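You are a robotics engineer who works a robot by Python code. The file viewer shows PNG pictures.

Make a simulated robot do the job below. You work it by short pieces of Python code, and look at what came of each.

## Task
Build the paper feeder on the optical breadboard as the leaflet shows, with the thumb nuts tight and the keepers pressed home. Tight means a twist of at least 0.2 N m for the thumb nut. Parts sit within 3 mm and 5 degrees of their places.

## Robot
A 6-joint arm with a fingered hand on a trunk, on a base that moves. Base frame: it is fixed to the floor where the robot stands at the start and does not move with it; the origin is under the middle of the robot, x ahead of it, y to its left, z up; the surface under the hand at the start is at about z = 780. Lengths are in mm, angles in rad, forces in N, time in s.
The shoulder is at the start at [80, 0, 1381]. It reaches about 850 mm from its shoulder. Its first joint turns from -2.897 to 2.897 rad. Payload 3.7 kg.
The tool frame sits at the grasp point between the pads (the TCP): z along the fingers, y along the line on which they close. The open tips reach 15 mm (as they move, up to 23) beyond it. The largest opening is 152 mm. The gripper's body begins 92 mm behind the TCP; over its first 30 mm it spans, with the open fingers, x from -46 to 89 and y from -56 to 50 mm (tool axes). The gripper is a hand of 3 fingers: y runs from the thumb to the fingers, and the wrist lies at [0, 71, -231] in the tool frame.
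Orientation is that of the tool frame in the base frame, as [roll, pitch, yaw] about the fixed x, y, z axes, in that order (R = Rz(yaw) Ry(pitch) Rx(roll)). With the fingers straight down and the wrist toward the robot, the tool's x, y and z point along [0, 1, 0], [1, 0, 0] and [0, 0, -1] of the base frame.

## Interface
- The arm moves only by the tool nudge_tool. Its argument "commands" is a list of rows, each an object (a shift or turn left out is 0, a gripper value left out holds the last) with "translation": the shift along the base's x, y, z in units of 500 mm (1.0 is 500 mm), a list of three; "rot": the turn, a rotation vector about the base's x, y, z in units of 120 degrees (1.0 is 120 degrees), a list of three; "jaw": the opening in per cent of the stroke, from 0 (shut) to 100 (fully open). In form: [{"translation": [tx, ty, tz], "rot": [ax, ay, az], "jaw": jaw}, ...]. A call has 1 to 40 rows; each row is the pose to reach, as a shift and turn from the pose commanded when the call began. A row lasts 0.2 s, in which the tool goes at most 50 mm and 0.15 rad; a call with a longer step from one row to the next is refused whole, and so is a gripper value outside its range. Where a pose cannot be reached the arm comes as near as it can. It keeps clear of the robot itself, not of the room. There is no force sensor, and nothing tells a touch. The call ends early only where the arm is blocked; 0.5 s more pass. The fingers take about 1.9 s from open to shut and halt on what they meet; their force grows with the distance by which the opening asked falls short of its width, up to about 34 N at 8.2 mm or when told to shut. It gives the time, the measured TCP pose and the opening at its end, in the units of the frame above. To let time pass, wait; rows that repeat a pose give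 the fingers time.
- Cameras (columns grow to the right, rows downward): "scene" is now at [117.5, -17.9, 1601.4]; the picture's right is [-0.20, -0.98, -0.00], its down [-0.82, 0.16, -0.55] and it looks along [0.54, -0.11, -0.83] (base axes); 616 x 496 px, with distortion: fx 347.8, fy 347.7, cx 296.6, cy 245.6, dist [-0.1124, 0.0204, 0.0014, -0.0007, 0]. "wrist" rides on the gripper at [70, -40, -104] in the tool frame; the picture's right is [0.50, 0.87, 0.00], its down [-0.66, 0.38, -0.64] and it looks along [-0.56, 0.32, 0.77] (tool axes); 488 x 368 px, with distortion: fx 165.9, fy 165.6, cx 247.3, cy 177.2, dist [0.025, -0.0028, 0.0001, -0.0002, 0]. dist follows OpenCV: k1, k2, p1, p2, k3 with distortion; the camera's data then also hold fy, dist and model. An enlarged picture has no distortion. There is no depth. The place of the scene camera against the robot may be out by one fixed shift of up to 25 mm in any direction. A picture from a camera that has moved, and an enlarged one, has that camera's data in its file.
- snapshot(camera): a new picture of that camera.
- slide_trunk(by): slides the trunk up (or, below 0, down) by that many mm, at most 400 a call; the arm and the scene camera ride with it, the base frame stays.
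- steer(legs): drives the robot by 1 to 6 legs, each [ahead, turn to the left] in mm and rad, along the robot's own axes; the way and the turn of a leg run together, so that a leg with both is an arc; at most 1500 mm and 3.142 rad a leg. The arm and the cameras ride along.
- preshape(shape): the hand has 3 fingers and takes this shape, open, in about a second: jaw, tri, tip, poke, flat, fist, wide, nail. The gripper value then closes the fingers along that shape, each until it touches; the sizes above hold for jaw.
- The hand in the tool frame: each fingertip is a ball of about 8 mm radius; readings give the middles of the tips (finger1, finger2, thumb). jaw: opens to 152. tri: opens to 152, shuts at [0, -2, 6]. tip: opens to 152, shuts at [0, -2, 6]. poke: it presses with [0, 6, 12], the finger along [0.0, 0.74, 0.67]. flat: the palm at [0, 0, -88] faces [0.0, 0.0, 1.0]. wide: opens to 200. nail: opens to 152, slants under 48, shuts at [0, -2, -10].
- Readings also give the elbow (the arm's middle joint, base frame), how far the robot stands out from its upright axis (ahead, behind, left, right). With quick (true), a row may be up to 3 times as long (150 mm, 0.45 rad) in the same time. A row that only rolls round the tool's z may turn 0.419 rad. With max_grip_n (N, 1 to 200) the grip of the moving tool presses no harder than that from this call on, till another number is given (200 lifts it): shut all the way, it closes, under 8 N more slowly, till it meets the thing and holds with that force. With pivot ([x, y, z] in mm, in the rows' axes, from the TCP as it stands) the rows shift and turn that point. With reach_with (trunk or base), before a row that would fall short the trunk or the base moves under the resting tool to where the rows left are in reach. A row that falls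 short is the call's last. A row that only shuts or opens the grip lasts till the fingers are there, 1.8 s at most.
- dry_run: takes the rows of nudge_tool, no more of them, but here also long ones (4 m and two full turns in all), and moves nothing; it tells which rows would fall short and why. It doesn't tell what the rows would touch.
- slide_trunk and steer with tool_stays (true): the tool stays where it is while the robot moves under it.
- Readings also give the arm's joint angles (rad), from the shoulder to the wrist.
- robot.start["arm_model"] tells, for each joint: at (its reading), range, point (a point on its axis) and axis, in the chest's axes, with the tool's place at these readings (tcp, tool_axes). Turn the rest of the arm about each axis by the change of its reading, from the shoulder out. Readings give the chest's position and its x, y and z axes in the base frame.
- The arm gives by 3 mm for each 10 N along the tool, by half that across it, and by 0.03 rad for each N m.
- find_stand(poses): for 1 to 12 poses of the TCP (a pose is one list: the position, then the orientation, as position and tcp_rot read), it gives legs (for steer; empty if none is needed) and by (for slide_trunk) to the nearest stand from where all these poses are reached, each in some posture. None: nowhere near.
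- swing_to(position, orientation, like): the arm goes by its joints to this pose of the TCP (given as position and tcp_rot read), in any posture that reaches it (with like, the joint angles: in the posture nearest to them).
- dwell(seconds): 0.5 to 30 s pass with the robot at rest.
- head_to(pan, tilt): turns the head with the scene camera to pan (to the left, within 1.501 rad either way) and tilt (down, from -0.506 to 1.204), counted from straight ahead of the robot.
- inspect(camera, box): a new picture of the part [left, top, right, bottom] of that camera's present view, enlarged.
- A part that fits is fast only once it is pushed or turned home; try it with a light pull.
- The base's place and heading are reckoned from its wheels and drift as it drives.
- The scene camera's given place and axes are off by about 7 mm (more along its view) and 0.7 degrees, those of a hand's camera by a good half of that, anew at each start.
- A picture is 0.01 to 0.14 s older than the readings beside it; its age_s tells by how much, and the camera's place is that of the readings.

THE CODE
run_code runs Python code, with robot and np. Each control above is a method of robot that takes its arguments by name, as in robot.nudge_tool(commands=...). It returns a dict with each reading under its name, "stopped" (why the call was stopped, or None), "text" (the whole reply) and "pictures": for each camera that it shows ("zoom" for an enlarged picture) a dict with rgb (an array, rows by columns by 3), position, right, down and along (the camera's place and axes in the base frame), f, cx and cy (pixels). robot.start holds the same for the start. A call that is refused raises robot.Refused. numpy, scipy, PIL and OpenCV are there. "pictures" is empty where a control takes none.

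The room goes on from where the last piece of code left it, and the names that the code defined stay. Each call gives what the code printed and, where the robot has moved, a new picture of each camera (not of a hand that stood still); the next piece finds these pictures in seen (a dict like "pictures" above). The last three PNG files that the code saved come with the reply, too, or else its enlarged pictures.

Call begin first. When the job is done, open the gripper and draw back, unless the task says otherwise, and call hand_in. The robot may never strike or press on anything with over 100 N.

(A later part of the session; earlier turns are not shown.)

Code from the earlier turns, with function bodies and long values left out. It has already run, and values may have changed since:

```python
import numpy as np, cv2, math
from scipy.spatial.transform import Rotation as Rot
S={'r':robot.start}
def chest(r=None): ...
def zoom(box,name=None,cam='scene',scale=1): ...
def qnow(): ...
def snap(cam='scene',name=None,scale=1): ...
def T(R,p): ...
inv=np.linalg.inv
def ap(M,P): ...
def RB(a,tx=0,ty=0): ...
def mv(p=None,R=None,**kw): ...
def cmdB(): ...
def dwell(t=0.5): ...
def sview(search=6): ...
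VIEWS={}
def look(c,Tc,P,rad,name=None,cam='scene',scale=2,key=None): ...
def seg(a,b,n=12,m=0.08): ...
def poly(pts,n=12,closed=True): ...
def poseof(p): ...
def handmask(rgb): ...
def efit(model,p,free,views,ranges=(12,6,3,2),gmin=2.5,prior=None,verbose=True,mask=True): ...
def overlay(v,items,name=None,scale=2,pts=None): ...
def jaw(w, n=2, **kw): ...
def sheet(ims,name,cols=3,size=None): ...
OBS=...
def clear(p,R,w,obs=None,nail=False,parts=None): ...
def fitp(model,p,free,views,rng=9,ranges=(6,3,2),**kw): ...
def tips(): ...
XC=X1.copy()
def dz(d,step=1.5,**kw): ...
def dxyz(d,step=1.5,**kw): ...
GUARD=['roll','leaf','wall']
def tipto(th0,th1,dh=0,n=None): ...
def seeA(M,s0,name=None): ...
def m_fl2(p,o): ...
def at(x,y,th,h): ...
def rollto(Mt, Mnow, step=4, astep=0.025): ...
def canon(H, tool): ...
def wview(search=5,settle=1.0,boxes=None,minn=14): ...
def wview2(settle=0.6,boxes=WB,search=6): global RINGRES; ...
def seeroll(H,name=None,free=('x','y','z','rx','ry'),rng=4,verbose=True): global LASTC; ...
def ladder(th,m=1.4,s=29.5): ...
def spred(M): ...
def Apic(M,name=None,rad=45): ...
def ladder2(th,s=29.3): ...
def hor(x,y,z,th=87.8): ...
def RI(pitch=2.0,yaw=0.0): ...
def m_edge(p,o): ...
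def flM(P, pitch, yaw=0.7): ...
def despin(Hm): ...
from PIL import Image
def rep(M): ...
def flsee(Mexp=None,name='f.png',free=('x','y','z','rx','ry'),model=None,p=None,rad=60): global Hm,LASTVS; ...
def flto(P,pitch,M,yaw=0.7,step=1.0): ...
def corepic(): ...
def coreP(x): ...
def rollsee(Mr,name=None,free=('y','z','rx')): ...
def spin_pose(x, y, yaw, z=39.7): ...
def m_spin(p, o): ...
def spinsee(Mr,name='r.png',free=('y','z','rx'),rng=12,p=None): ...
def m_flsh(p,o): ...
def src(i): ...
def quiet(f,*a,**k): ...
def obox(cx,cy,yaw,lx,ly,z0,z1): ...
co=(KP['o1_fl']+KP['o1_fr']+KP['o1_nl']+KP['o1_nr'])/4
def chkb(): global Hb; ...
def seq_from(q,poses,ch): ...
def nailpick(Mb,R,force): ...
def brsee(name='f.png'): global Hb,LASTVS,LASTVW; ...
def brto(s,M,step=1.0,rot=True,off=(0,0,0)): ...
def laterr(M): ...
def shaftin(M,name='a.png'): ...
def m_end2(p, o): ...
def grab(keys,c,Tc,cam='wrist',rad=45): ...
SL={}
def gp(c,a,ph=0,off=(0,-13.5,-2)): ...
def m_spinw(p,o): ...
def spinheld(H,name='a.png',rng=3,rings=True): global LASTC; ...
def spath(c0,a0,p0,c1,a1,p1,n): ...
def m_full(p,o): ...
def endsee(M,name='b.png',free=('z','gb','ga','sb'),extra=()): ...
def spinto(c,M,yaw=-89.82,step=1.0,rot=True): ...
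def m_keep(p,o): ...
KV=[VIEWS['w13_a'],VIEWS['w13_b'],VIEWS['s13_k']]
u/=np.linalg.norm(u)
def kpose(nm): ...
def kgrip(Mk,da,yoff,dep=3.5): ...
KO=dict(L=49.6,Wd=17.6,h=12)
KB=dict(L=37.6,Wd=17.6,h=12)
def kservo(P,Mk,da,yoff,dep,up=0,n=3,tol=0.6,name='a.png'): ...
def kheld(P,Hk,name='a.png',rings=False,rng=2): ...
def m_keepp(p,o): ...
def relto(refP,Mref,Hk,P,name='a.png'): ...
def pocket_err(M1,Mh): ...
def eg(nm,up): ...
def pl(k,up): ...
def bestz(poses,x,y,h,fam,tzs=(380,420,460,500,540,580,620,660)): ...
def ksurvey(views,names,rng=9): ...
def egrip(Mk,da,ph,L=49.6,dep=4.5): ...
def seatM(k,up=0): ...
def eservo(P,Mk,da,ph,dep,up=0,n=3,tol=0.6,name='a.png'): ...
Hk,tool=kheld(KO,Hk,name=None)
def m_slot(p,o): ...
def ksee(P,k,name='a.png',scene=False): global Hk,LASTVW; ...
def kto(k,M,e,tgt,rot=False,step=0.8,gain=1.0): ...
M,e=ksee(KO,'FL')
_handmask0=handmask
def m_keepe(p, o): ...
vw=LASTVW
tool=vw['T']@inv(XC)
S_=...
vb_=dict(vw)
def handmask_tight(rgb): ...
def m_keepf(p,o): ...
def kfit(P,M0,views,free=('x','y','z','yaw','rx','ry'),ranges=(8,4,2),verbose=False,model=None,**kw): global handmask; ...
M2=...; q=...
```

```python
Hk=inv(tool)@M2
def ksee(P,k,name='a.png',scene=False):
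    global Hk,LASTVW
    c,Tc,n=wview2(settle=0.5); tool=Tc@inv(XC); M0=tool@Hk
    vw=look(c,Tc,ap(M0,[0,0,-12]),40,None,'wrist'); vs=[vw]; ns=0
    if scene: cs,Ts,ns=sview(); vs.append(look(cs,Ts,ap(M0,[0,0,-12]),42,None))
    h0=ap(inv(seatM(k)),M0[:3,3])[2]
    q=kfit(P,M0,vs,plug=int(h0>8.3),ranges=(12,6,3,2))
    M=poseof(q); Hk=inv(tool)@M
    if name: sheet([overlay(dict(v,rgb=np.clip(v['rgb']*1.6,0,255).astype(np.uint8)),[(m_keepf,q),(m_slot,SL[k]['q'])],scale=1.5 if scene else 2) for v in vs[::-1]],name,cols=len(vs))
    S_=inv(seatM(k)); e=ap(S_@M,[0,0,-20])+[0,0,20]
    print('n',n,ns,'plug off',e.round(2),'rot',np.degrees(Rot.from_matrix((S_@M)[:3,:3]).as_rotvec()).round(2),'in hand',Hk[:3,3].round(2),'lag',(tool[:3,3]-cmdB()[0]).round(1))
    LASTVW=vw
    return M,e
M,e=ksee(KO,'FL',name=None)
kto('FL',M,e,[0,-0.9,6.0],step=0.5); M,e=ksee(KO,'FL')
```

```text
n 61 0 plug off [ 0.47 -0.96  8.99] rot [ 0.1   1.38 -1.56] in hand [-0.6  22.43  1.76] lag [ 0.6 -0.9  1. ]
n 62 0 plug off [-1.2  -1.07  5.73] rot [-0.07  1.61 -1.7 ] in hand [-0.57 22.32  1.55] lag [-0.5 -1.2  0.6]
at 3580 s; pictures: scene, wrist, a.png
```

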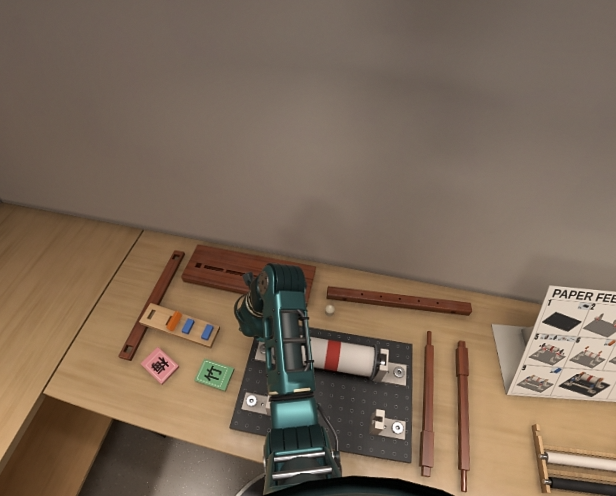

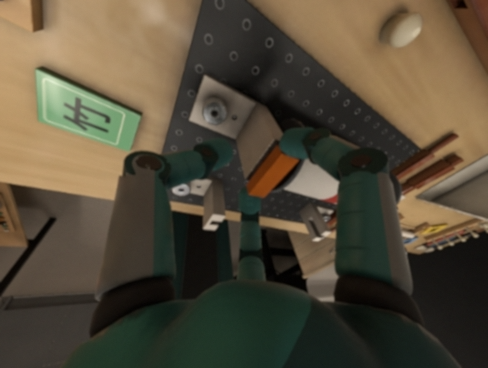

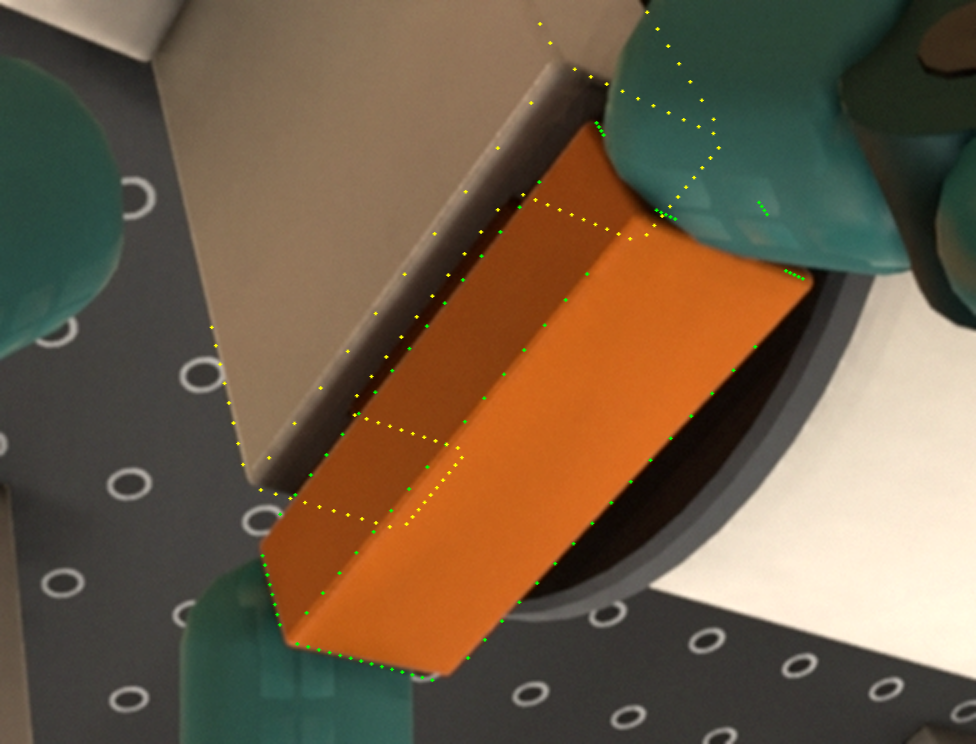

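```python
def plugpic(M,k,P,name='a.png',gain=3.5):
    z2=look(snap('wrist'),LASTVW['T'],ap(M,[0,4,-15]),24,None,'wrist')
    im=np.clip(255*(z2['rgb']/255.*gain)**0.8,0,255).astype(np.uint8); z2b=dict(z2,rgb=im)
    sheet([cv2.resize(im,None,fx=2,fy=2,interpolation=cv2.INTER_CUBIC),overlay(z2b,[(m_keepp,dict(P,M=M,x=0,y=0,z=0)),(m_slot,SL[k]['q'])])],name,cols=2)
plugpic(M,'FL',KO)
```

```text
at 3580 s; pictures: a.png
```

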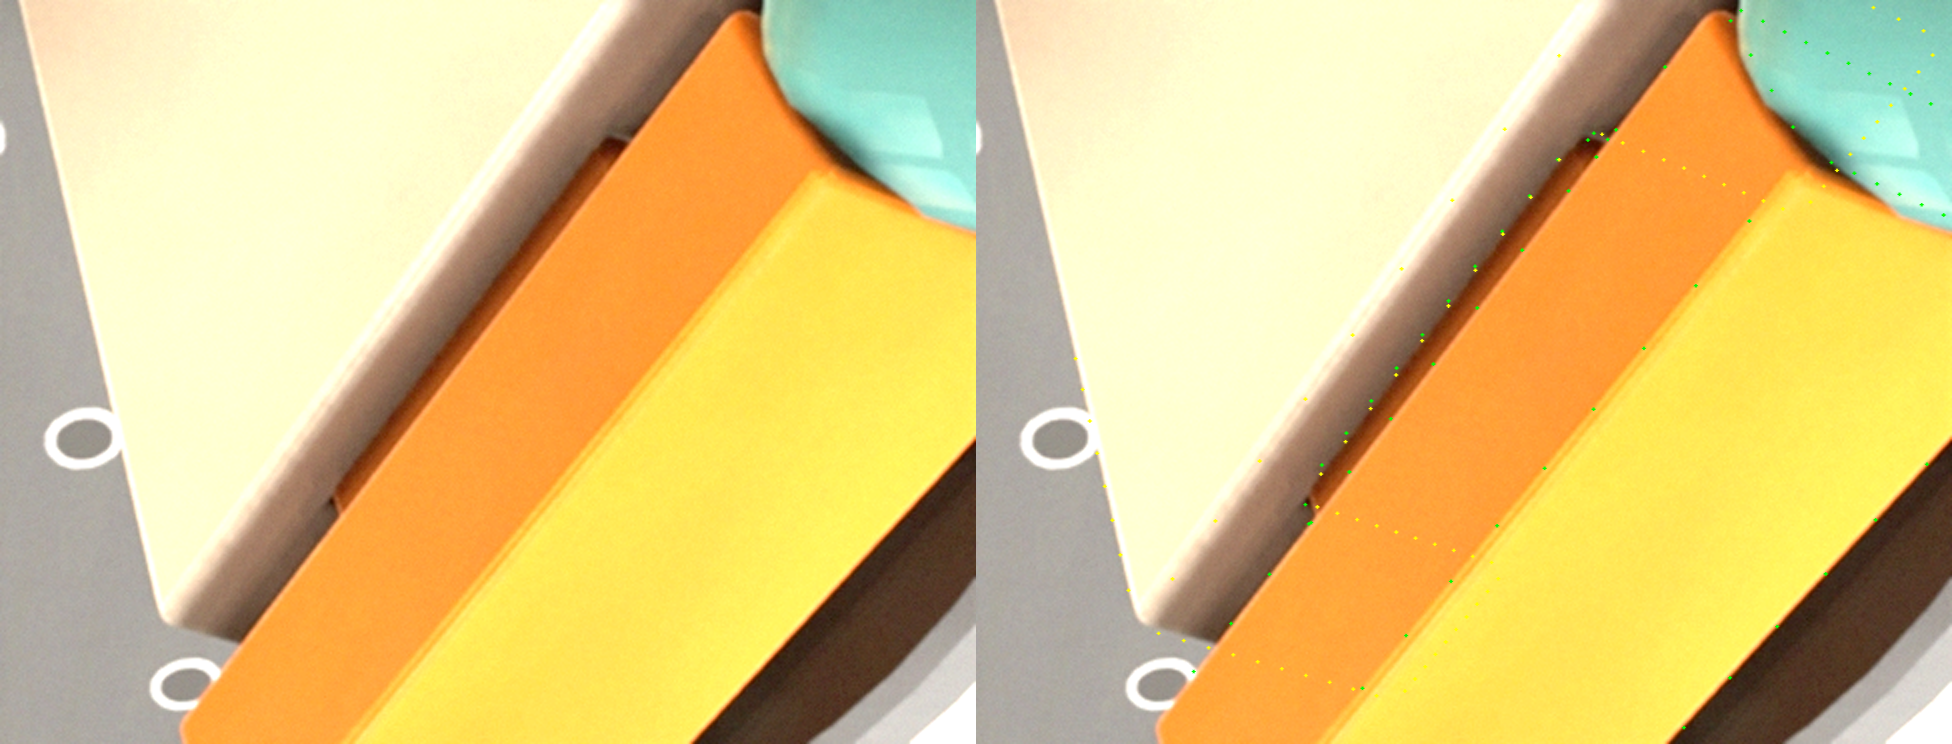

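```python
def m_keepf(p,o):
    E,O=m_keepe(p,o); a=p['L']/2*p.get('side',1); b=p['Wd']/2; h=p['h']
    for sy in (1,-1): E+=[seg((a,sy*b,-h+0.8),(a,sy*b,-h+2.6),5)]
    E+=[seg((a,-(b-1),0),(a,-(b-3),0),5)] if p.get('far',1) else []
    return E,O
Hk=T(Hk[:3,:3],Hk[:3,3]); 
def ksee(P,k,name='a.png',scene=False,rg=(5,3,2)):
    global Hk,LASTVW
    c,Tc,n=wview2(settle=0.5); tool=Tc@inv(XC); M0=tool@Hk
    vw=look(c,Tc,ap(M0,[0,0,-12]),40,None,'wrist'); vs=[vw]; ns=0
    if scene: cs,Ts,ns=sview(); vs.append(look(cs,Ts,ap(M0,[0,0,-12]),42,None))
    h0=ap(inv(seatM(k)),M0[:3,3])[2]
    q=kfit(P,M0,vs,plug=int(h0>8.3),ranges=rg)
    M=poseof(q); Hk=inv(tool)@M
    if name: sheet([overlay(dict(v,rgb=np.clip(v['rgb']*1.6,0,255).astype(np.uint8)),[(m_keepf,q),(m_slot,SL[k]['q'])],scale=1.5 if scene else 2) for v in vs[::-1]],name,cols=len(vs))
    S_=inv(seatM(k)); e=ap(S_@M,[0,0,-20])+[0,0,20]
    print('n',n,ns,'plug off',e.round(2),'rot',np.degrees(Rot.from_matrix((S_@M)[:3,:3]).as_rotvec()).round(2),'in hand',Hk[:3,3].round(2),'lag',(tool[:3,3]-cmdB()[0]).round(1))
    LASTVW=vw
    return M,e
Hk=inv(tool)@M2 if False else T((inv(vw['T']@inv(XC))@M2)[:3,:3],(inv(vw['T']@inv(XC))@M2)[:3,3])
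M,e=ksee(KO,'FL',name=None)
kto('FL',M,e,[0,-0.7,5.5],step=0.7,gain=0.8); M,e=ksee(KO,'FL',name=None)
kto('FL',M,e,[0,-0.5,3.0],step=0.6,gain=0.7); M,e=ksee(KO,'FL')
```

```text
n 62 0 plug off [-1.51 -1.25  5.52] rot [-0.14  0.08 -0.5 ] in hand [-1.44 22.43  1.78] lag [-0.5 -1.2  0.6]
n 61 0 plug off [-1.27 -1.24  5.55] rot [-0.63  0.14 -0.37] in hand [-1.56 22.38  1.7 ] lag [-1.3 -1.5  0.6]
n 60 0 plug off [-0.73 -1.13  5.03] rot [-3.64  1.22 -0.69] in hand [-1.4  21.85  0.67] lag [-1.4 -1.6  1.6]
at 3583 s; pictures: scene, wrist, a.png
```

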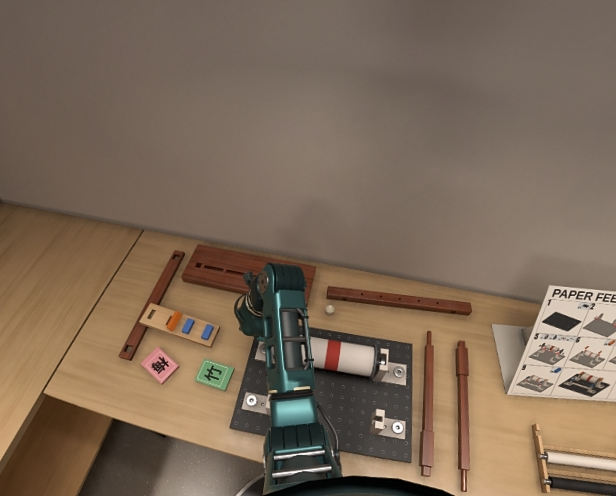

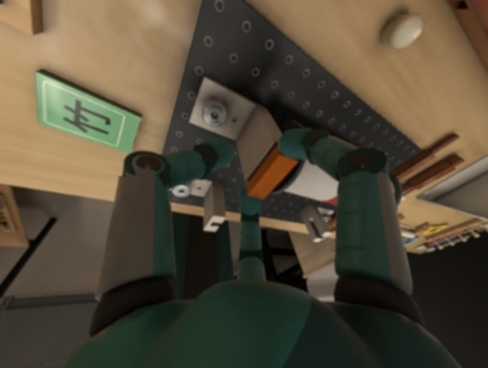

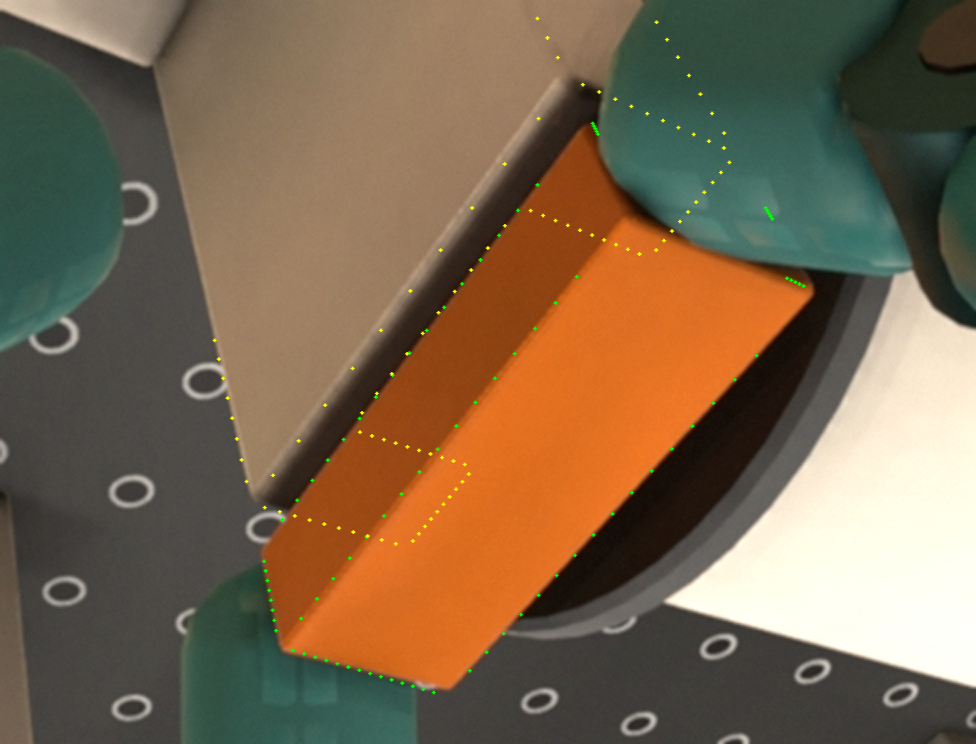

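```python
def rbox_edges(lo,hi,r,o,npts=(16,10,6),skip=None,trim=1.0):
    lo=np.array(lo,float)+r; hi=np.array(hi,float)-r; E=[]
    for ax in range(3):
        i,j=[a for a in range(3) if a!=ax]
        for si in (0,1):
            for sj in (0,1):
                a=np.zeros(3); a[i]=(lo,hi)[si][i]; a[j]=(lo,hi)[sj][j]; b=a.copy(); a[ax]=lo[ax]+trim*0.5; b[ax]=hi[ax]-trim*0.5
                ni=np.eye(3)[i]*(2*si-1); nj=np.eye(3)[j]*(2*sj-1); m=(a+b)/2; d=o-m; fi,fj=d@ni>0,d@nj>0
                n=(ni+nj)/2**.5
                if fi!=fj:
                    t=np.cross(np.eye(3)[ax],d); t/=np.linalg.norm(t); n=t if t@n>0 else -t
                if skip and skip(ax,i,j,si,sj,a,b): continue
                E.append(seg(a+n*r,b+n*r,npts[ax]))
    return E
def m_kr(p,o):
    a=p['L']/2; b=p['Wd']/2; h=p['h']; r=p['r']; hide=p.get('hide',0)
    E=rbox_edges((-a,-b,-h),(a,b,0),r,o,skip=(lambda ax,i,j,si,sj,A,B: ax!=0 and A[0]*hide>0))
    if hide:
        E2=rbox_edges((-a,-b,-h),(a,b,0),r,o,npts=(2,16,12),skip=(lambda ax,i,j,si,sj,A,B: not(ax!=0 and A[0]*hide>0)))
        for e_ in E2:
            P_=e_[0] if isinstance(e_,tuple) else e_
    g=r*0.32; O=[('b',(-a+g,-b+g,-h+g),(a-g,b-g,-g))]
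    return E,O
```

```text
at 3583 s; pictures: none, as the robot has not moved
```

```python
def m_kr(p,o):
    a=p['L']/2; b=p['Wd']/2; h=p['h']; r=p['r']; hide=p.get('hide',0)
    E=rbox_edges((-a,-b,-h),(a,b,0),r,o,npts=(18,14,10))
    if hide:
        E2=[]
        for P_,D_ in E:
            far=(abs(D_[0,0])<0.5)&(P_[:,0]*hide>0)
            keep=~far|((P_[:,2]<-h+3.0)&(abs(D_[0,2])>0.5))|((abs(P_[:,1])>b-3.2)&(P_[:,2]>-1.5)&(P_[:,1]*o[1]<0))
            idx=np.arange(len(P_)); 
            E2.append((np.where(keep[:,None],P_,[0,0,-h/2]),D_))
        E=E2
    g=r*0.45; O=[('b',(-a+g,-b+g,-h+g),(a-g,b-g,-g))]
    return E,O
for nm in ('o1','o2','b1'):
    for r_ in (0.6,1.0):
        c_=co+u*55*('o1','o2','b1').index(nm)
        q=efit(m_kr,dict(L=50 if nm[0]=='o' else 38,Wd=18,h=12,r=r_,x=(93.6,84.9,76.2)[('o1','o2','b1').index(nm)],y=(433.3,379,324.7)[('o1','o2','b1').index(nm)],z=9.5,yaw=-9.1,rx=0,ry=0),['x','y','z','L','Wd','h'],KV,ranges=(3,2))
for r_ in (0.6,0.8,1.0):
    q=kfit(dict(L=50,Wd=18,h=12,r=r_,hide=1),M,[LASTVW],model=m_kr,ranges=(5,3,2),verbose=True); M2=poseof(q); tl=LASTVW['T']@inv(XC)
    print(r_,(ap(S_@M2,[0,0,-20])+[0,0,20]).round(2),np.degrees(Rot.from_matrix((S_@M2)[:3,:3]).as_rotvec()).round(2),(inv(tl)@M2)[:3,3])
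overlay(dict(LASTVW,rgb=np.clip(LASTVW['rgb']*1.8,0,255).astype(np.uint8)),[(m_kr,q),(m_slot,SL['FL']['q'])],'a.png'); print(ap(S_,LASTVW['T'][:3,3]),tips(),S['r']['fingertips'])
```

```text
fit n [120, 118, 126] med 0.22 x=93.61(0.04) y=433.28(0.04) z=9.43(0.11) L=49.86(0.07) Wd=17.67(0.07) h=11.74(0.19)
fit n [121, 118, 126] med 0.24 x=93.61(0.04) y=433.30(0.04) z=9.49(0.11) L=50.07(0.07) Wd=17.85(0.07) h=11.90(0.21)
fit n [121, 122, 126] med 0.18 x=84.92(0.04) y=379.03(0.03) z=9.42(0.11) L=49.86(0.07) Wd=17.85(0.07) h=11.82(0.18)
fit n [121, 122, 126] med 0.2 x=84.92(0.04) y=379.04(0.03) z=9.49(0.11) L=50.06(0.07) Wd=18.05(0.07) h=11.92(0.19)
fit n [121, 85, 123] med 0.17 x=76.24(0.03) y=324.73(0.03) z=9.60(0.10) L=37.90(0.07) Wd=17.97(0.06) h=11.63(0.18)
fit n [121, 83, 123] med 0.14 x=76.24(0.03) y=324.73(0.03) z=9.66(0.10) L=38.10(0.07) Wd=18.14(0.06) h=11.71(0.18)
fit n [80] med 0.13 x=0.31(0.10) y=0.45(0.11) z=0.76(0.15) yaw=0.58(0.15) rx=0.57(0.17) ry=-0.82(0.21)
0.6 [-0.11 -0.45  5.73] [-3.06  0.42 -0.09] [-1.064 21.503 -0.128]
fit n [80] med 0.12 x=0.71(0.10) y=0.99(0.10) z=1.52(0.14) yaw=0.90(0.14) rx=0.61(0.17) ry=-1.29(0.20)
0.8 [0.48 0.16 6.44] [-3.01 -0.05  0.25] [-0.631 21.057 -0.934]
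fit n [79] med 0.1 x=1.09(0.10) y=1.54(0.10) z=2.28(0.14) yaw=1.29(0.17) rx=0.70(0.16) ry=-1.82(0.21)
1.0 [1.06 0.78 7.16] [-2.92 -0.55  0.66] [-0.222 20.612 -1.742]
[68.92  83.045 98.185] w 49.4 r [34.  36.5 24.4] z [5.9 6.4 2.9] [[29.5, 17.0, 5.9], [-31.9, 17.8, 6.4], [-0.3, -24.4, 2.9]]
at 3583 s; pictures: a.png
```

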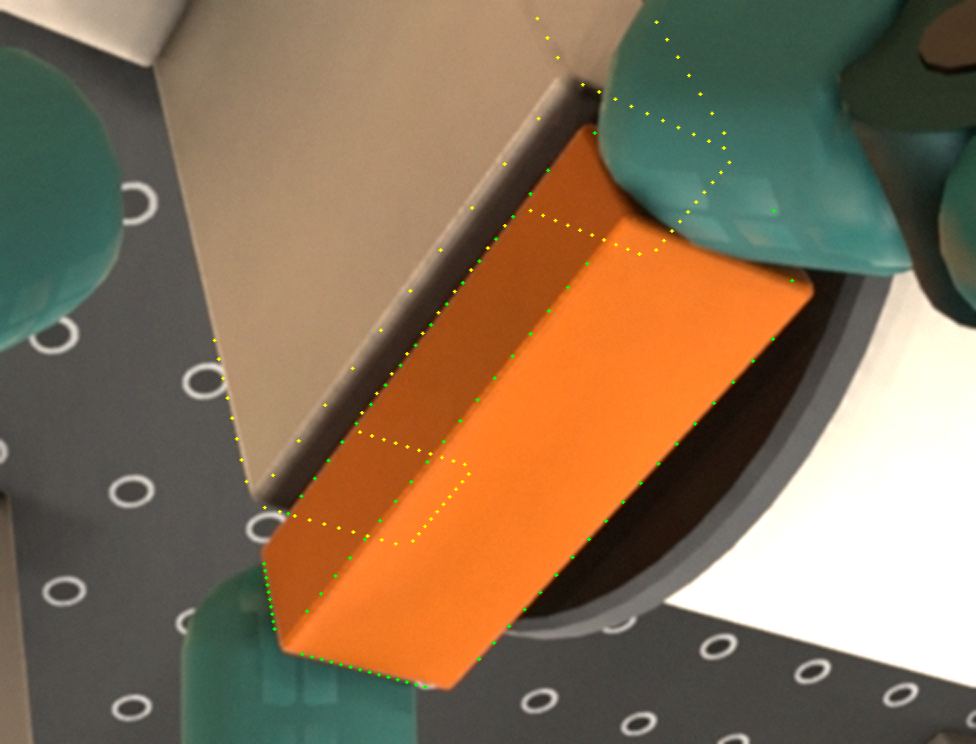

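```python
KO=dict(L=50,Wd=18,h=11.9,r=0.75); KB=dict(L=38,Wd=18,h=11.9,r=0.75)
def krep(M,k):
    S_=inv(seatM(k)); e=ap(S_@M,[0,0,-20])+[0,0,20]; print('  plug off',e.round(2),'top off',(S_@M)[:3,3].round(2),'rot',np.degrees(Rot.from_matrix((S_@M)[:3,:3]).as_rotvec()).round(2)); return e
def klook(P,M0,k,name='a.png',scene=False,hide=0,rg=(8,5,3,2),settle=0.5):
    global LASTVW,LASTTOOL
    c,Tc,n=wview2(settle=settle); LASTTOOL=Tc@inv(XC)
    vw=look(c,Tc,ap(M0,[0,0,-12]),40,None,'wrist'); vs=[vw]; ns=0
    if scene: cs,Ts,ns=sview(); vs.append(look(cs,Ts,ap(M0,[0,0,-12]),42,None))
    q=kfit(dict(P,hide=hide),M0,vs,model=m_kr,ranges=rg); M=poseof(q)
    if name: sheet([overlay(dict(v,rgb=np.clip(v['rgb']*1.5,0,255).astype(np.uint8)),[(m_kr,q),(m_slot,SL[k]['q'])],scale=1.5 if scene else 2) for v in vs[::-1]],name,cols=len(vs))
    print('n',n,ns,end=''); e=krep(M,k); LASTVW=vw
    return M,e
M,e=klook(KO,M2,'FL',name=None,hide=1)
dz(0.7,gmin=None); M,e=klook(KO,M,'FL',name=None,hide=1)
for w in (56,62,70):
    jaw(w,n=3); print(w,tips()); M,e=klook(KO,M,'FL',name='a.png' if w==70 else None,hide=int(w<62))
```

```text
n 60 0  plug off [0.63 0.32 6.57] top off [0.55 1.3  6.55] rot [-2.79 -0.24  0.41]
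n 61 0  plug off [0.94 1.15 6.91] top off [0.65 1.83 6.9 ] rot [-1.97 -0.83  0.68]
56 w 56.7 r [36.3 38.5 36.9] z [5.8 5.8 6.7]
n 60 0  plug off [0.61 0.48 6.2 ] top off [0.93 1.45 6.17] rot [-2.8   0.91  0.12]
62 w 61.1 r [38.7 37.7 38.5] z [6.3 6.  6.7]
n 61 0  plug off [-0.15  0.09  3.1 ] top off [1.15 0.44 3.05] rot [-0.97  3.74  1.59]
70 w 69.3 r [43.  43.7 42.8] z [5.6 5.9 6.2]
n 58 0  plug off [1.46 1.99 5.39] top off [2.13 3.49 5.32] rot [-4.25  2.07  3.91]
at 3589 s; pictures: scene, wrist, a.png
```

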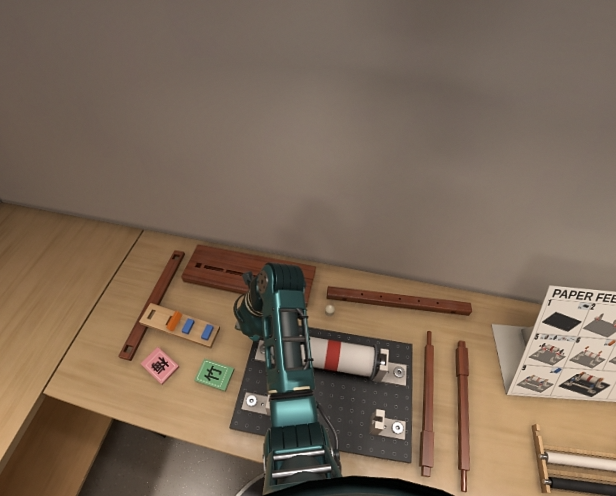

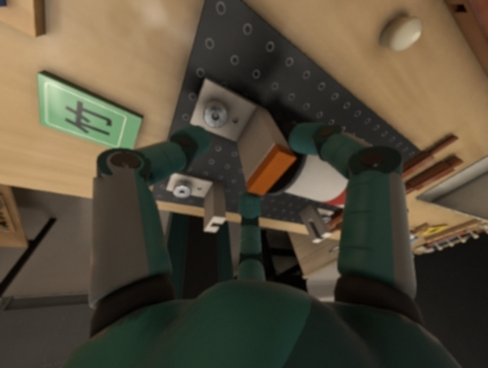

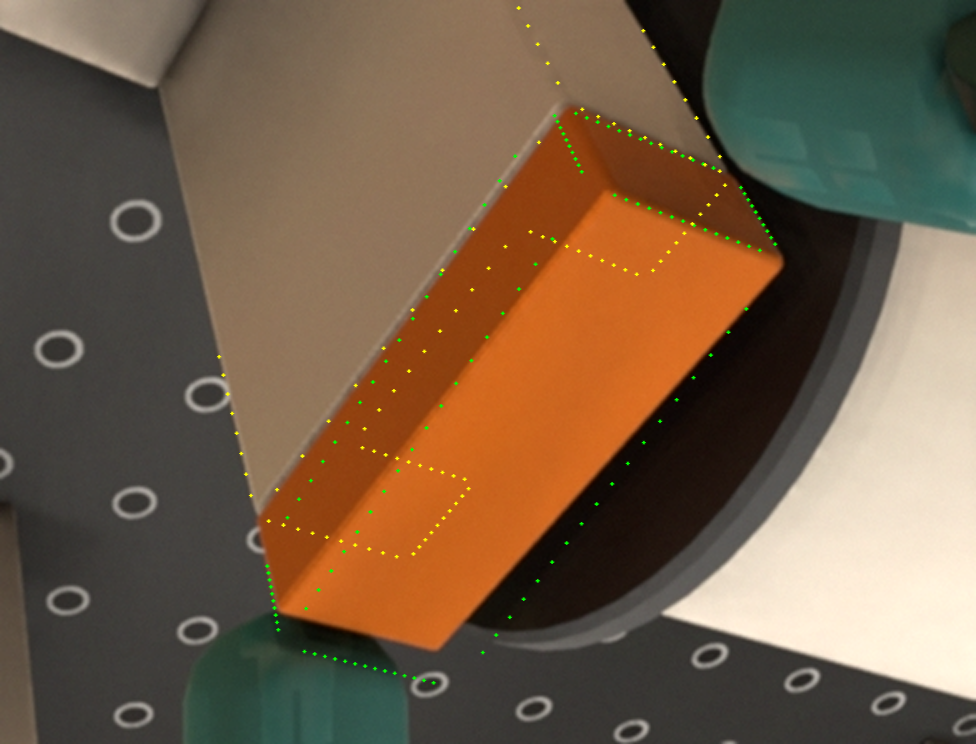

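```python
for up in (0,1.5): M,e=klook(KO,seatM('FL',up),'FL',settle=0)
z2=look(snap('wrist'),LASTVW['T'],ap(M,[8,9,-12]),22,None,'wrist'); Image.fromarray(cv2.resize(np.clip(z2['rgb']*2.0,0,255).astype(np.uint8),None,fx=2,fy=2,interpolation=cv2.INTER_CUBIC)).save('b.png')
```

```text
n 58 0  plug off [1.23 0.94 1.37] top off [0.88 1.49 1.35] rot [-1.61 -0.99  1.17]
n 59 0  plug off [1.31 1.05 1.45] top off [0.94 1.58 1.44] rot [-1.53 -1.05  1.18]
at 3589 s; pictures: a.png, b.png
```

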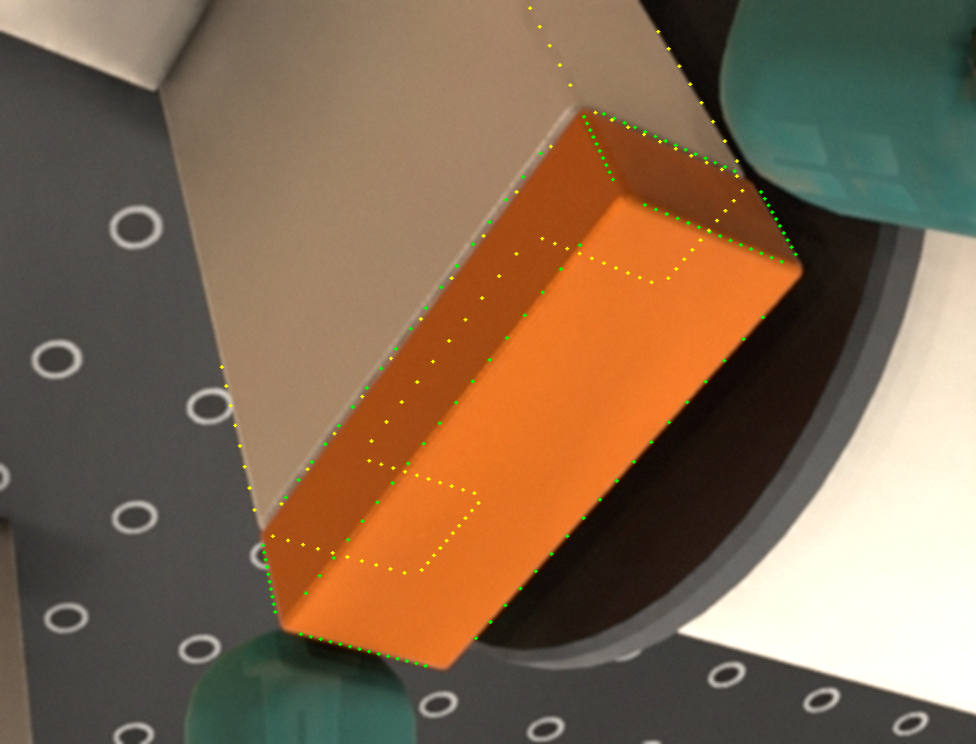

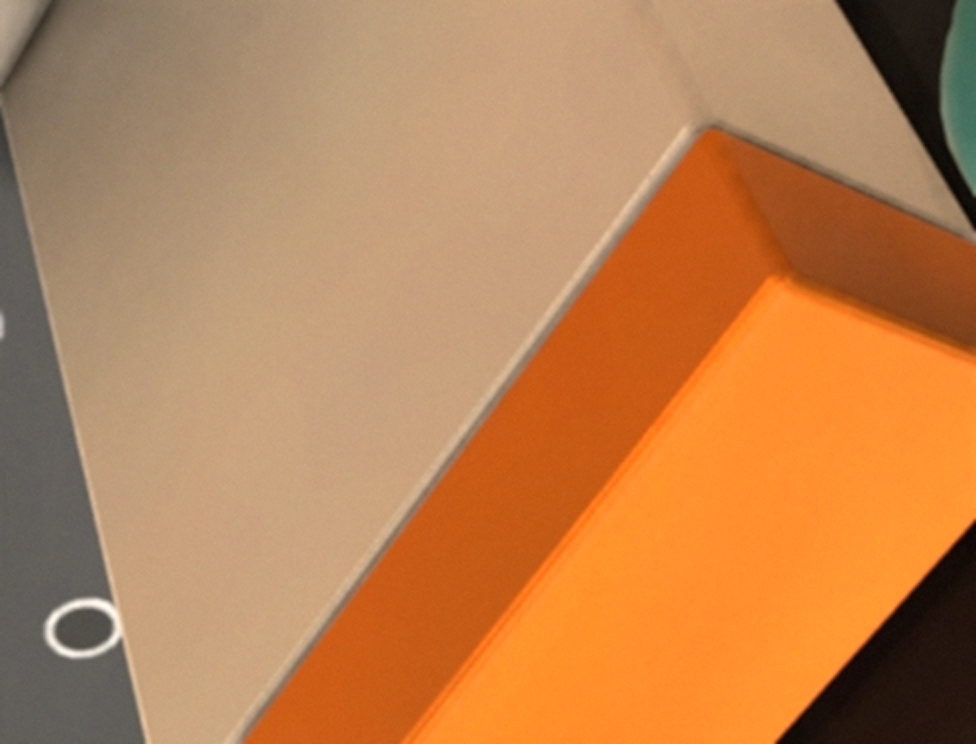

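```python
dz(30,step=8,gmin=None)
def presspose(k,a,up=0,inw=0):
    c_=seatM(k)[:3,3]; R=RB(a); return c_-R@np.array([0,-2+inw,14.0])+[0,0,up],R
ob2={k:OBS[k] for k in ('roll','discA','discB','NL_up','NR_up')}
for a in (-90,-120,-150): print(a,clear(*presspose('FL',a,-3),0,ob2),round(seq_from(qnow(),[cmdB(),presspose('FL',a,20),presspose('FL',a,-15)],chest())[0],2))
mv(*presspose('FL',-120,22),step=10,astep=0.06)
jaw(0,n=3,max_grip_n=200); dwell(0.5); print(tips(),S['r']['fingertips'])
M,e=klook(KO,seatM('FL'),'FL')
```

```text
-90 {'roll': (12.3, 0), 'discA': (177.9, 0), 'discB': (5.0, 0), 'NL_up': (88.8, 1), 'NR_up': (209.2, 1)} 0.23
-120 {'roll': (9.8, 0), 'discA': (160.9, 0), 'discB': (1.7, 0), 'NL_up': (84.1, 1), 'NR_up': (221.7, 0)} 0.33
-150 {'roll': (9.4, 0), 'discA': (155.3, 0), 'discB': (1.1, 0), 'NL_up': (87.2, 1), 'NR_up': (205.6, 0)} 0.12
w 0.0 r [6.5 5.8 5. ] z [4.7 7.1 6. ] [[5.3, 3.8, 4.7], [-5.1, 2.8, 7.1], [0.3, -5.0, 6.0]]
n 51 0  plug off [ 0.96  0.33 -0.45] top off [ 0.02  0.34 -0.47] rot [-0.04 -2.69 -0.15]
at 3597 s; pictures: scene, wrist, a.png
```

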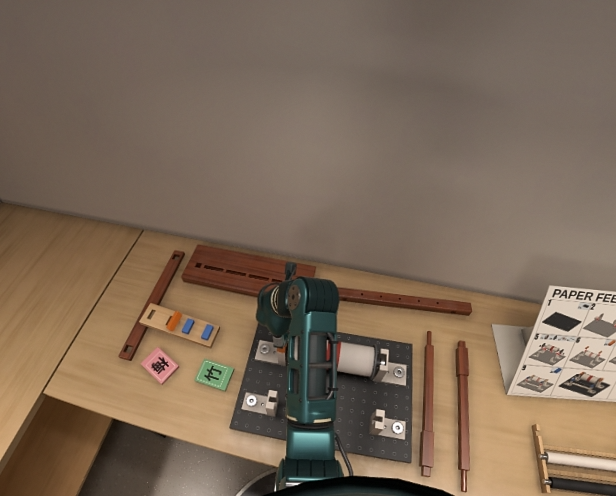

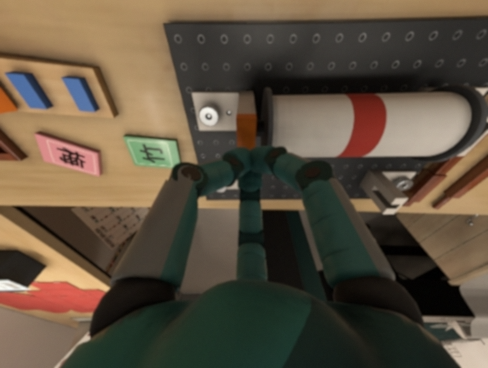

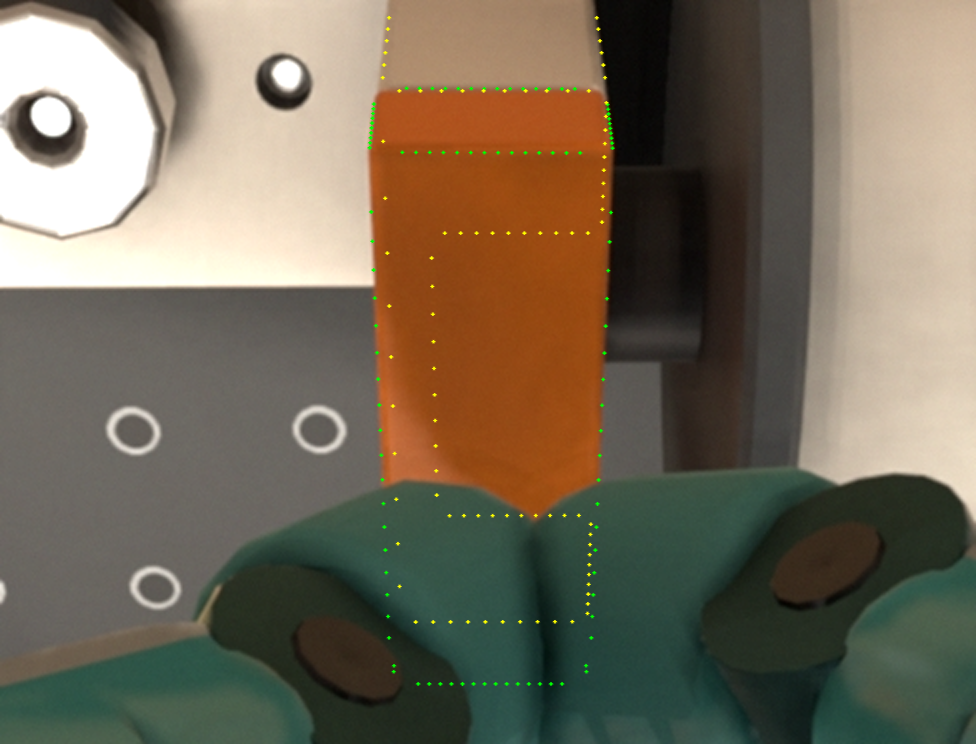

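```python
def press(k,a,P,maxlag=9.0,inw=0):
    p,R=presspose(k,a,0,inw)
    mv(p+[0,0,8],R,step=6,astep=0.06,gmin=None)
    c,Tc,n=wview2(); tool=Tc@inv(XC); d=p+[0,0,8]-tool[:3,3]; print('corr',d.round(2),n); dxyz(d+[0,0,-5],step=2,gmin=None)
    c,Tc,n=wview2(); tool=Tc@inv(XC); lag0=tool[2,3]-cmdB()[0][2]
    for i in range(12):
        dz(-2.0,step=0.7,gmin=None); c,Tc,n=wview2(settle=0.5); tool=Tc@inv(XC); lag=tool[2,3]-cmdB()[0][2]-lag0
        print(' true-rel',(tool[:3,3]-p).round(2),'lag %.1f'%lag,'rot',np.degrees(Rot.from_matrix(tool[:3,:3]@R.T).as_rotvec()).round(1),tips())
        if lag>maxlag-1 or tool[2,3]-p[2]<-7: break
    dwell(1.0); im=zoom([200,80,310,190],None,'wrist')['rgb']
    dz(lag+8,step=1.5,gmin=None); dz(14,step=5,gmin=None)
    return im
im=press('FL',-90,KO); Image.fromarray(im).resize((976,744)).save('b.png')
jaw(50,n=3); M,e=klook(KO,seatM('FL'),'FL')
```

```text
corr [ 0.11  0.87 -1.48] 62
 true-rel [ 0.12 -0.8   2.11] lag 1.1 rot [-0.1 -0.3 -0.3] w 0.0 r [6.5 5.8 5. ] z [4.7 7.1 6. ]
 true-rel [ 0.02 -0.87  1.94] lag 3.0 rot [-0.1 -0.3 -0.3] w 0.0 r [6.5 5.8 5. ] z [4.7 7.1 6. ]
 true-rel [-0.06 -0.93  1.79] lag 4.8 rot [-0.  -0.4 -0.3] w 0.0 r [6.5 5.8 5. ] z [4.7 7.1 6. ]
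 true-rel [-0.08 -0.87  1.76] lag 6.8 rot [-0.1 -0.5 -0.3] w 0.0 r [6.5 5.6 5. ] z [4.7 6.2 6. ]
 true-rel [-0.04 -0.92  1.67] lag 8.7 rot [ 0.  -0.4 -0.3] w 0.0 r [6.5 5.6 5. ] z [4.7 6.2 6. ]
n 69 0  plug off [1.21 0.13 1.84] top off [0.69 0.75 1.83] rot [-1.78 -1.48  0.66]
at 3615 s; pictures: scene, wrist, b.png, a.png
```

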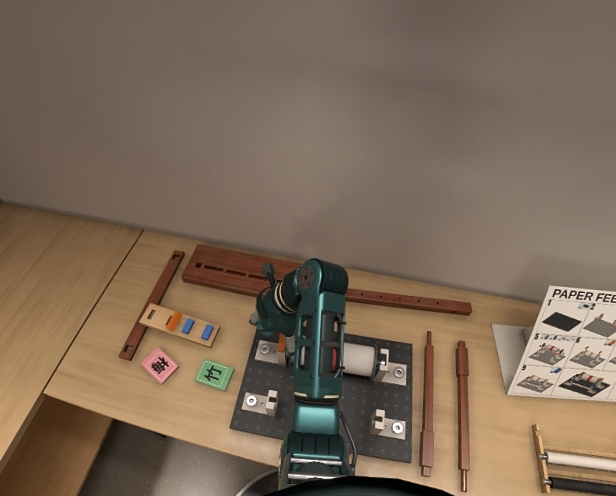

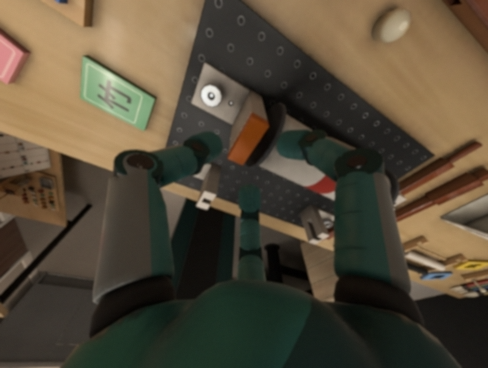

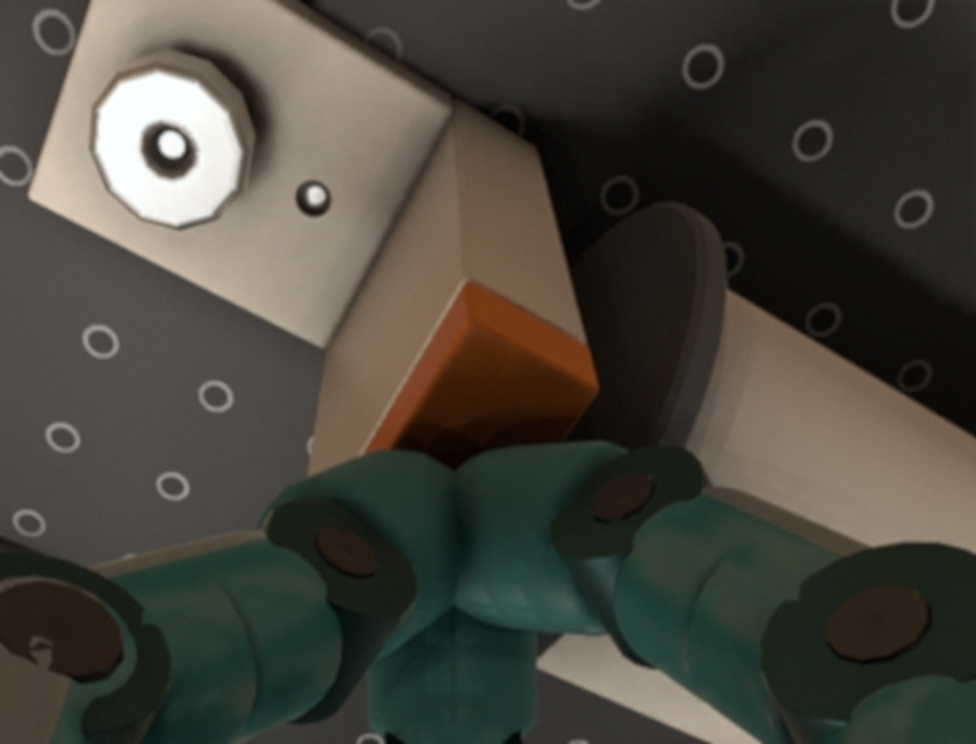

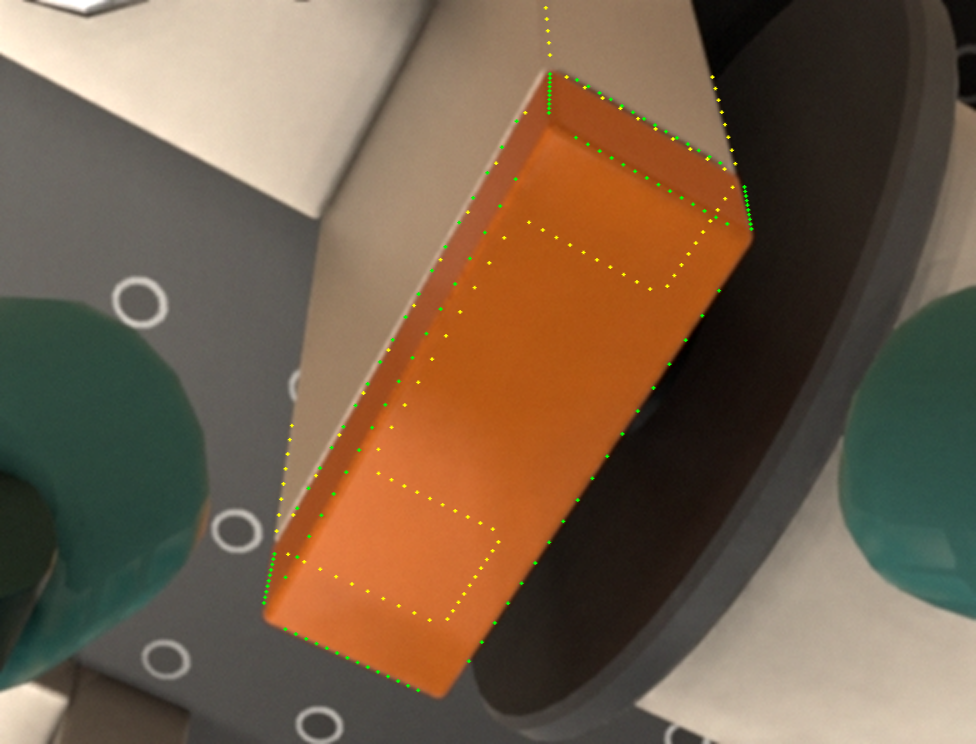

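```python
def pulltest(k,P,da=-90,ph=8,w0=70,ws=(63,58,54,50),lift=4):
    Ms_=seatM(k); p,R=egrip(Ms_,da,ph,P['L']-0.4,5.0)
    mv(p+[0,0,20],R,jaw=100*w0/152,step=10,astep=0.06,gmin=None); jaw(w0,n=2,max_grip_n=8)
    c,Tc,n=wview2(); tool=Tc@inv(XC); dxyz(p-tool[:3,3],step=4,gmin=None)
    c,Tc,n=wview2(); tool=Tc@inv(XC); print('off',(tool[:3,3]-p).round(2))
    if np.linalg.norm(tool[:3,3]-p)>0.9: dxyz((p-tool[:3,3])*0.8,gmin=None)
    for w in ws: jaw(w,n=3)
    M,e=klook(P,Ms_,k,name=None,hide=1,rg=(5,3,2)); t0=LASTTOOL[:3,3].copy(); print(tips()); i0=LASTVW['rgb']
    dz(lift,step=0.7,gmin=None)
    M,e=klook(P,M,k,name=None,hide=1,rg=(14,8,4,2)); print('hand rose',(LASTTOOL[:3,3]-t0).round(2),tips()); i1=LASTVW['rgb']
    sheet([cv2.resize(np.clip(i*1.5,0,255).astype(np.uint8),None,fx=1.9,fy=1.9,interpolation=cv2.INTER_CUBIC) for i in (i0,i1)],'a.png',cols=2)
pulltest('FL',KO)
```

```text
off [ 0.33  0.48 -0.15]
n 58 0  plug off [0.92 0.05 1.35] top off [0.42 0.81 1.33] rot [-2.18 -1.43  0.73]
w 50.4 r [36.4 35.3 33.7] z [7.7 6.9 6.2]
n 58 0  plug off [1.16 0.03 1.4 ] top off [1.13 0.83 1.39] rot [-2.3  -0.11  0.14]
hand rose [-0.38 -0.16  1.04] w 50.4 r [36.4 35.1 33.7] z [7.7 6.5 6.2]
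at 3627 s; pictures: scene, wrist, a.png
```

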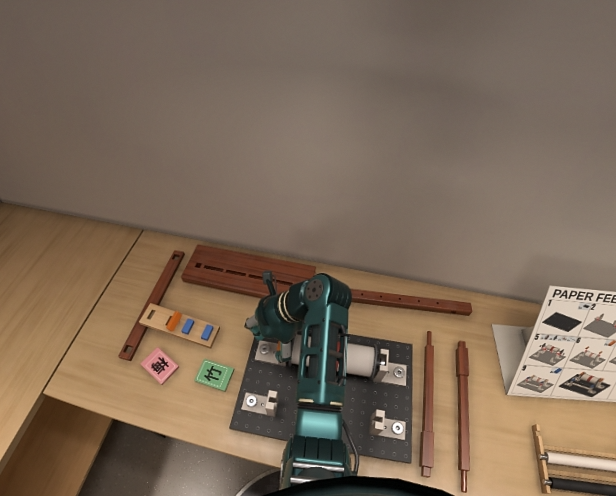

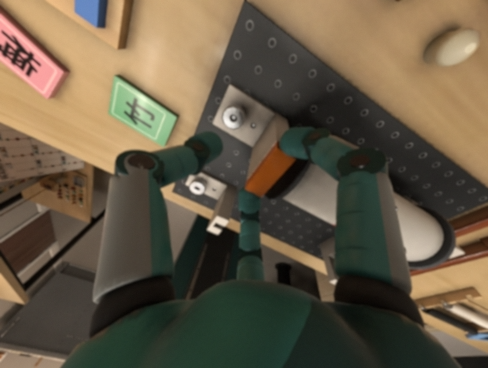

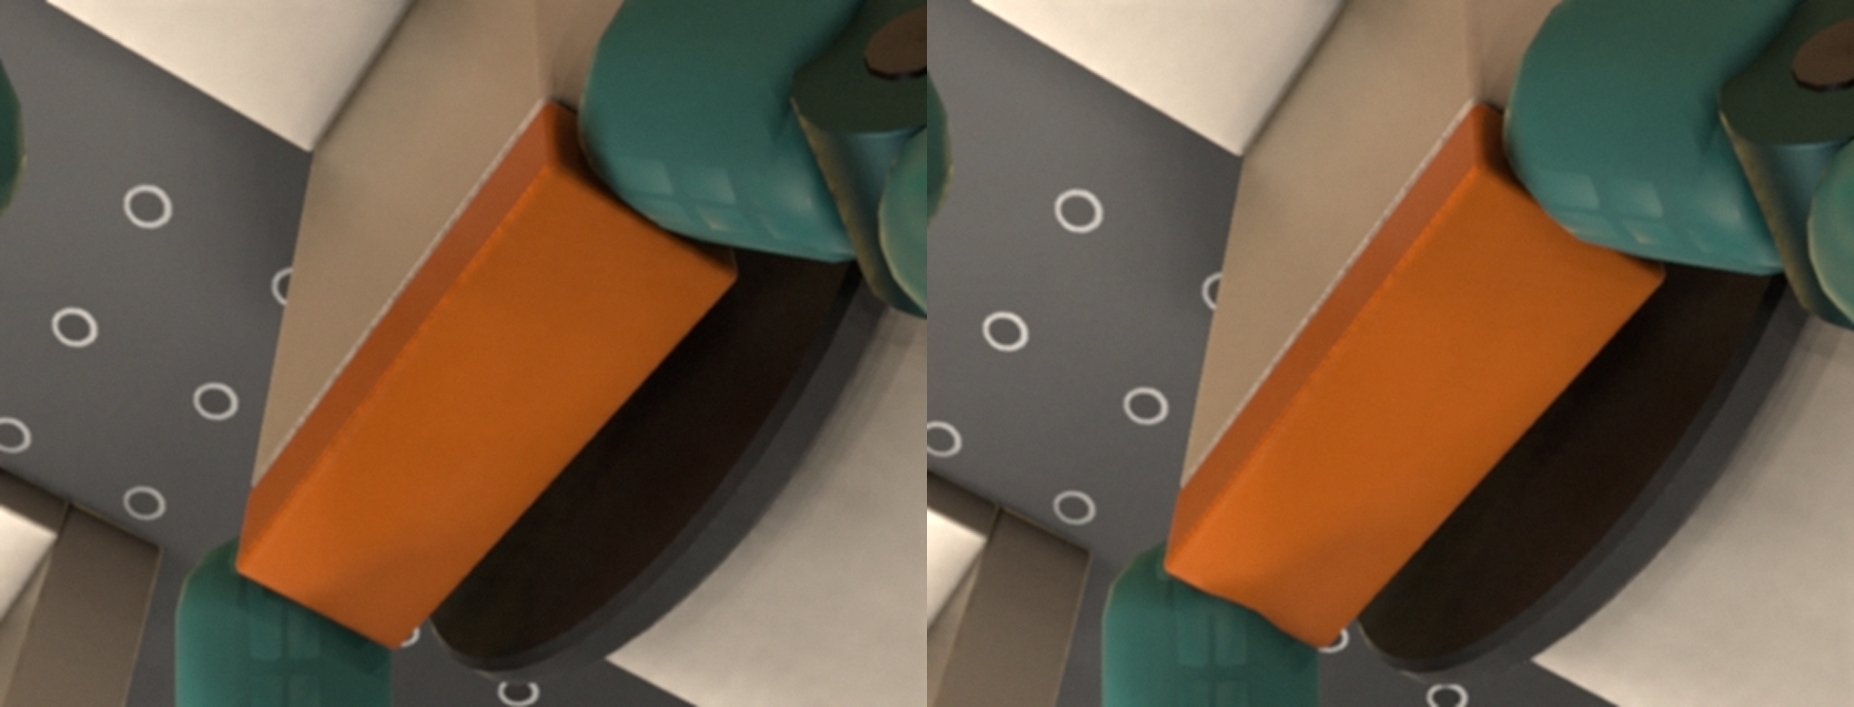

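```python
dz(-3.5,step=1,gmin=None); jaw(60); jaw(72,n=3); dz(35,step=8,gmin=None)
OBS['kFL']=obox(*seatM('FL')[:2,3],0,50,18,83,95); GUARD[:]=['leaf','wall','NL_up','NR_up','FL_up','FR_up','roll','discB','discA','kFL']
mv([70,270,175],RB(-125),step=25)
cw,Tw,n=wview(); print(n); kv1=look(cw,Tw,[75,410,0],120,None,'wrist')
kv2=VIEWS['s16_block']
cs,Ts,ns=sview()
sheet([cv2.resize(kv1['rgb'],None,fx=2,fy=2,interpolation=cv2.INTER_CUBIC)],'a.png',cols=1)
```

```text
58
at 3635 s; pictures: scene, wrist, a.png
```

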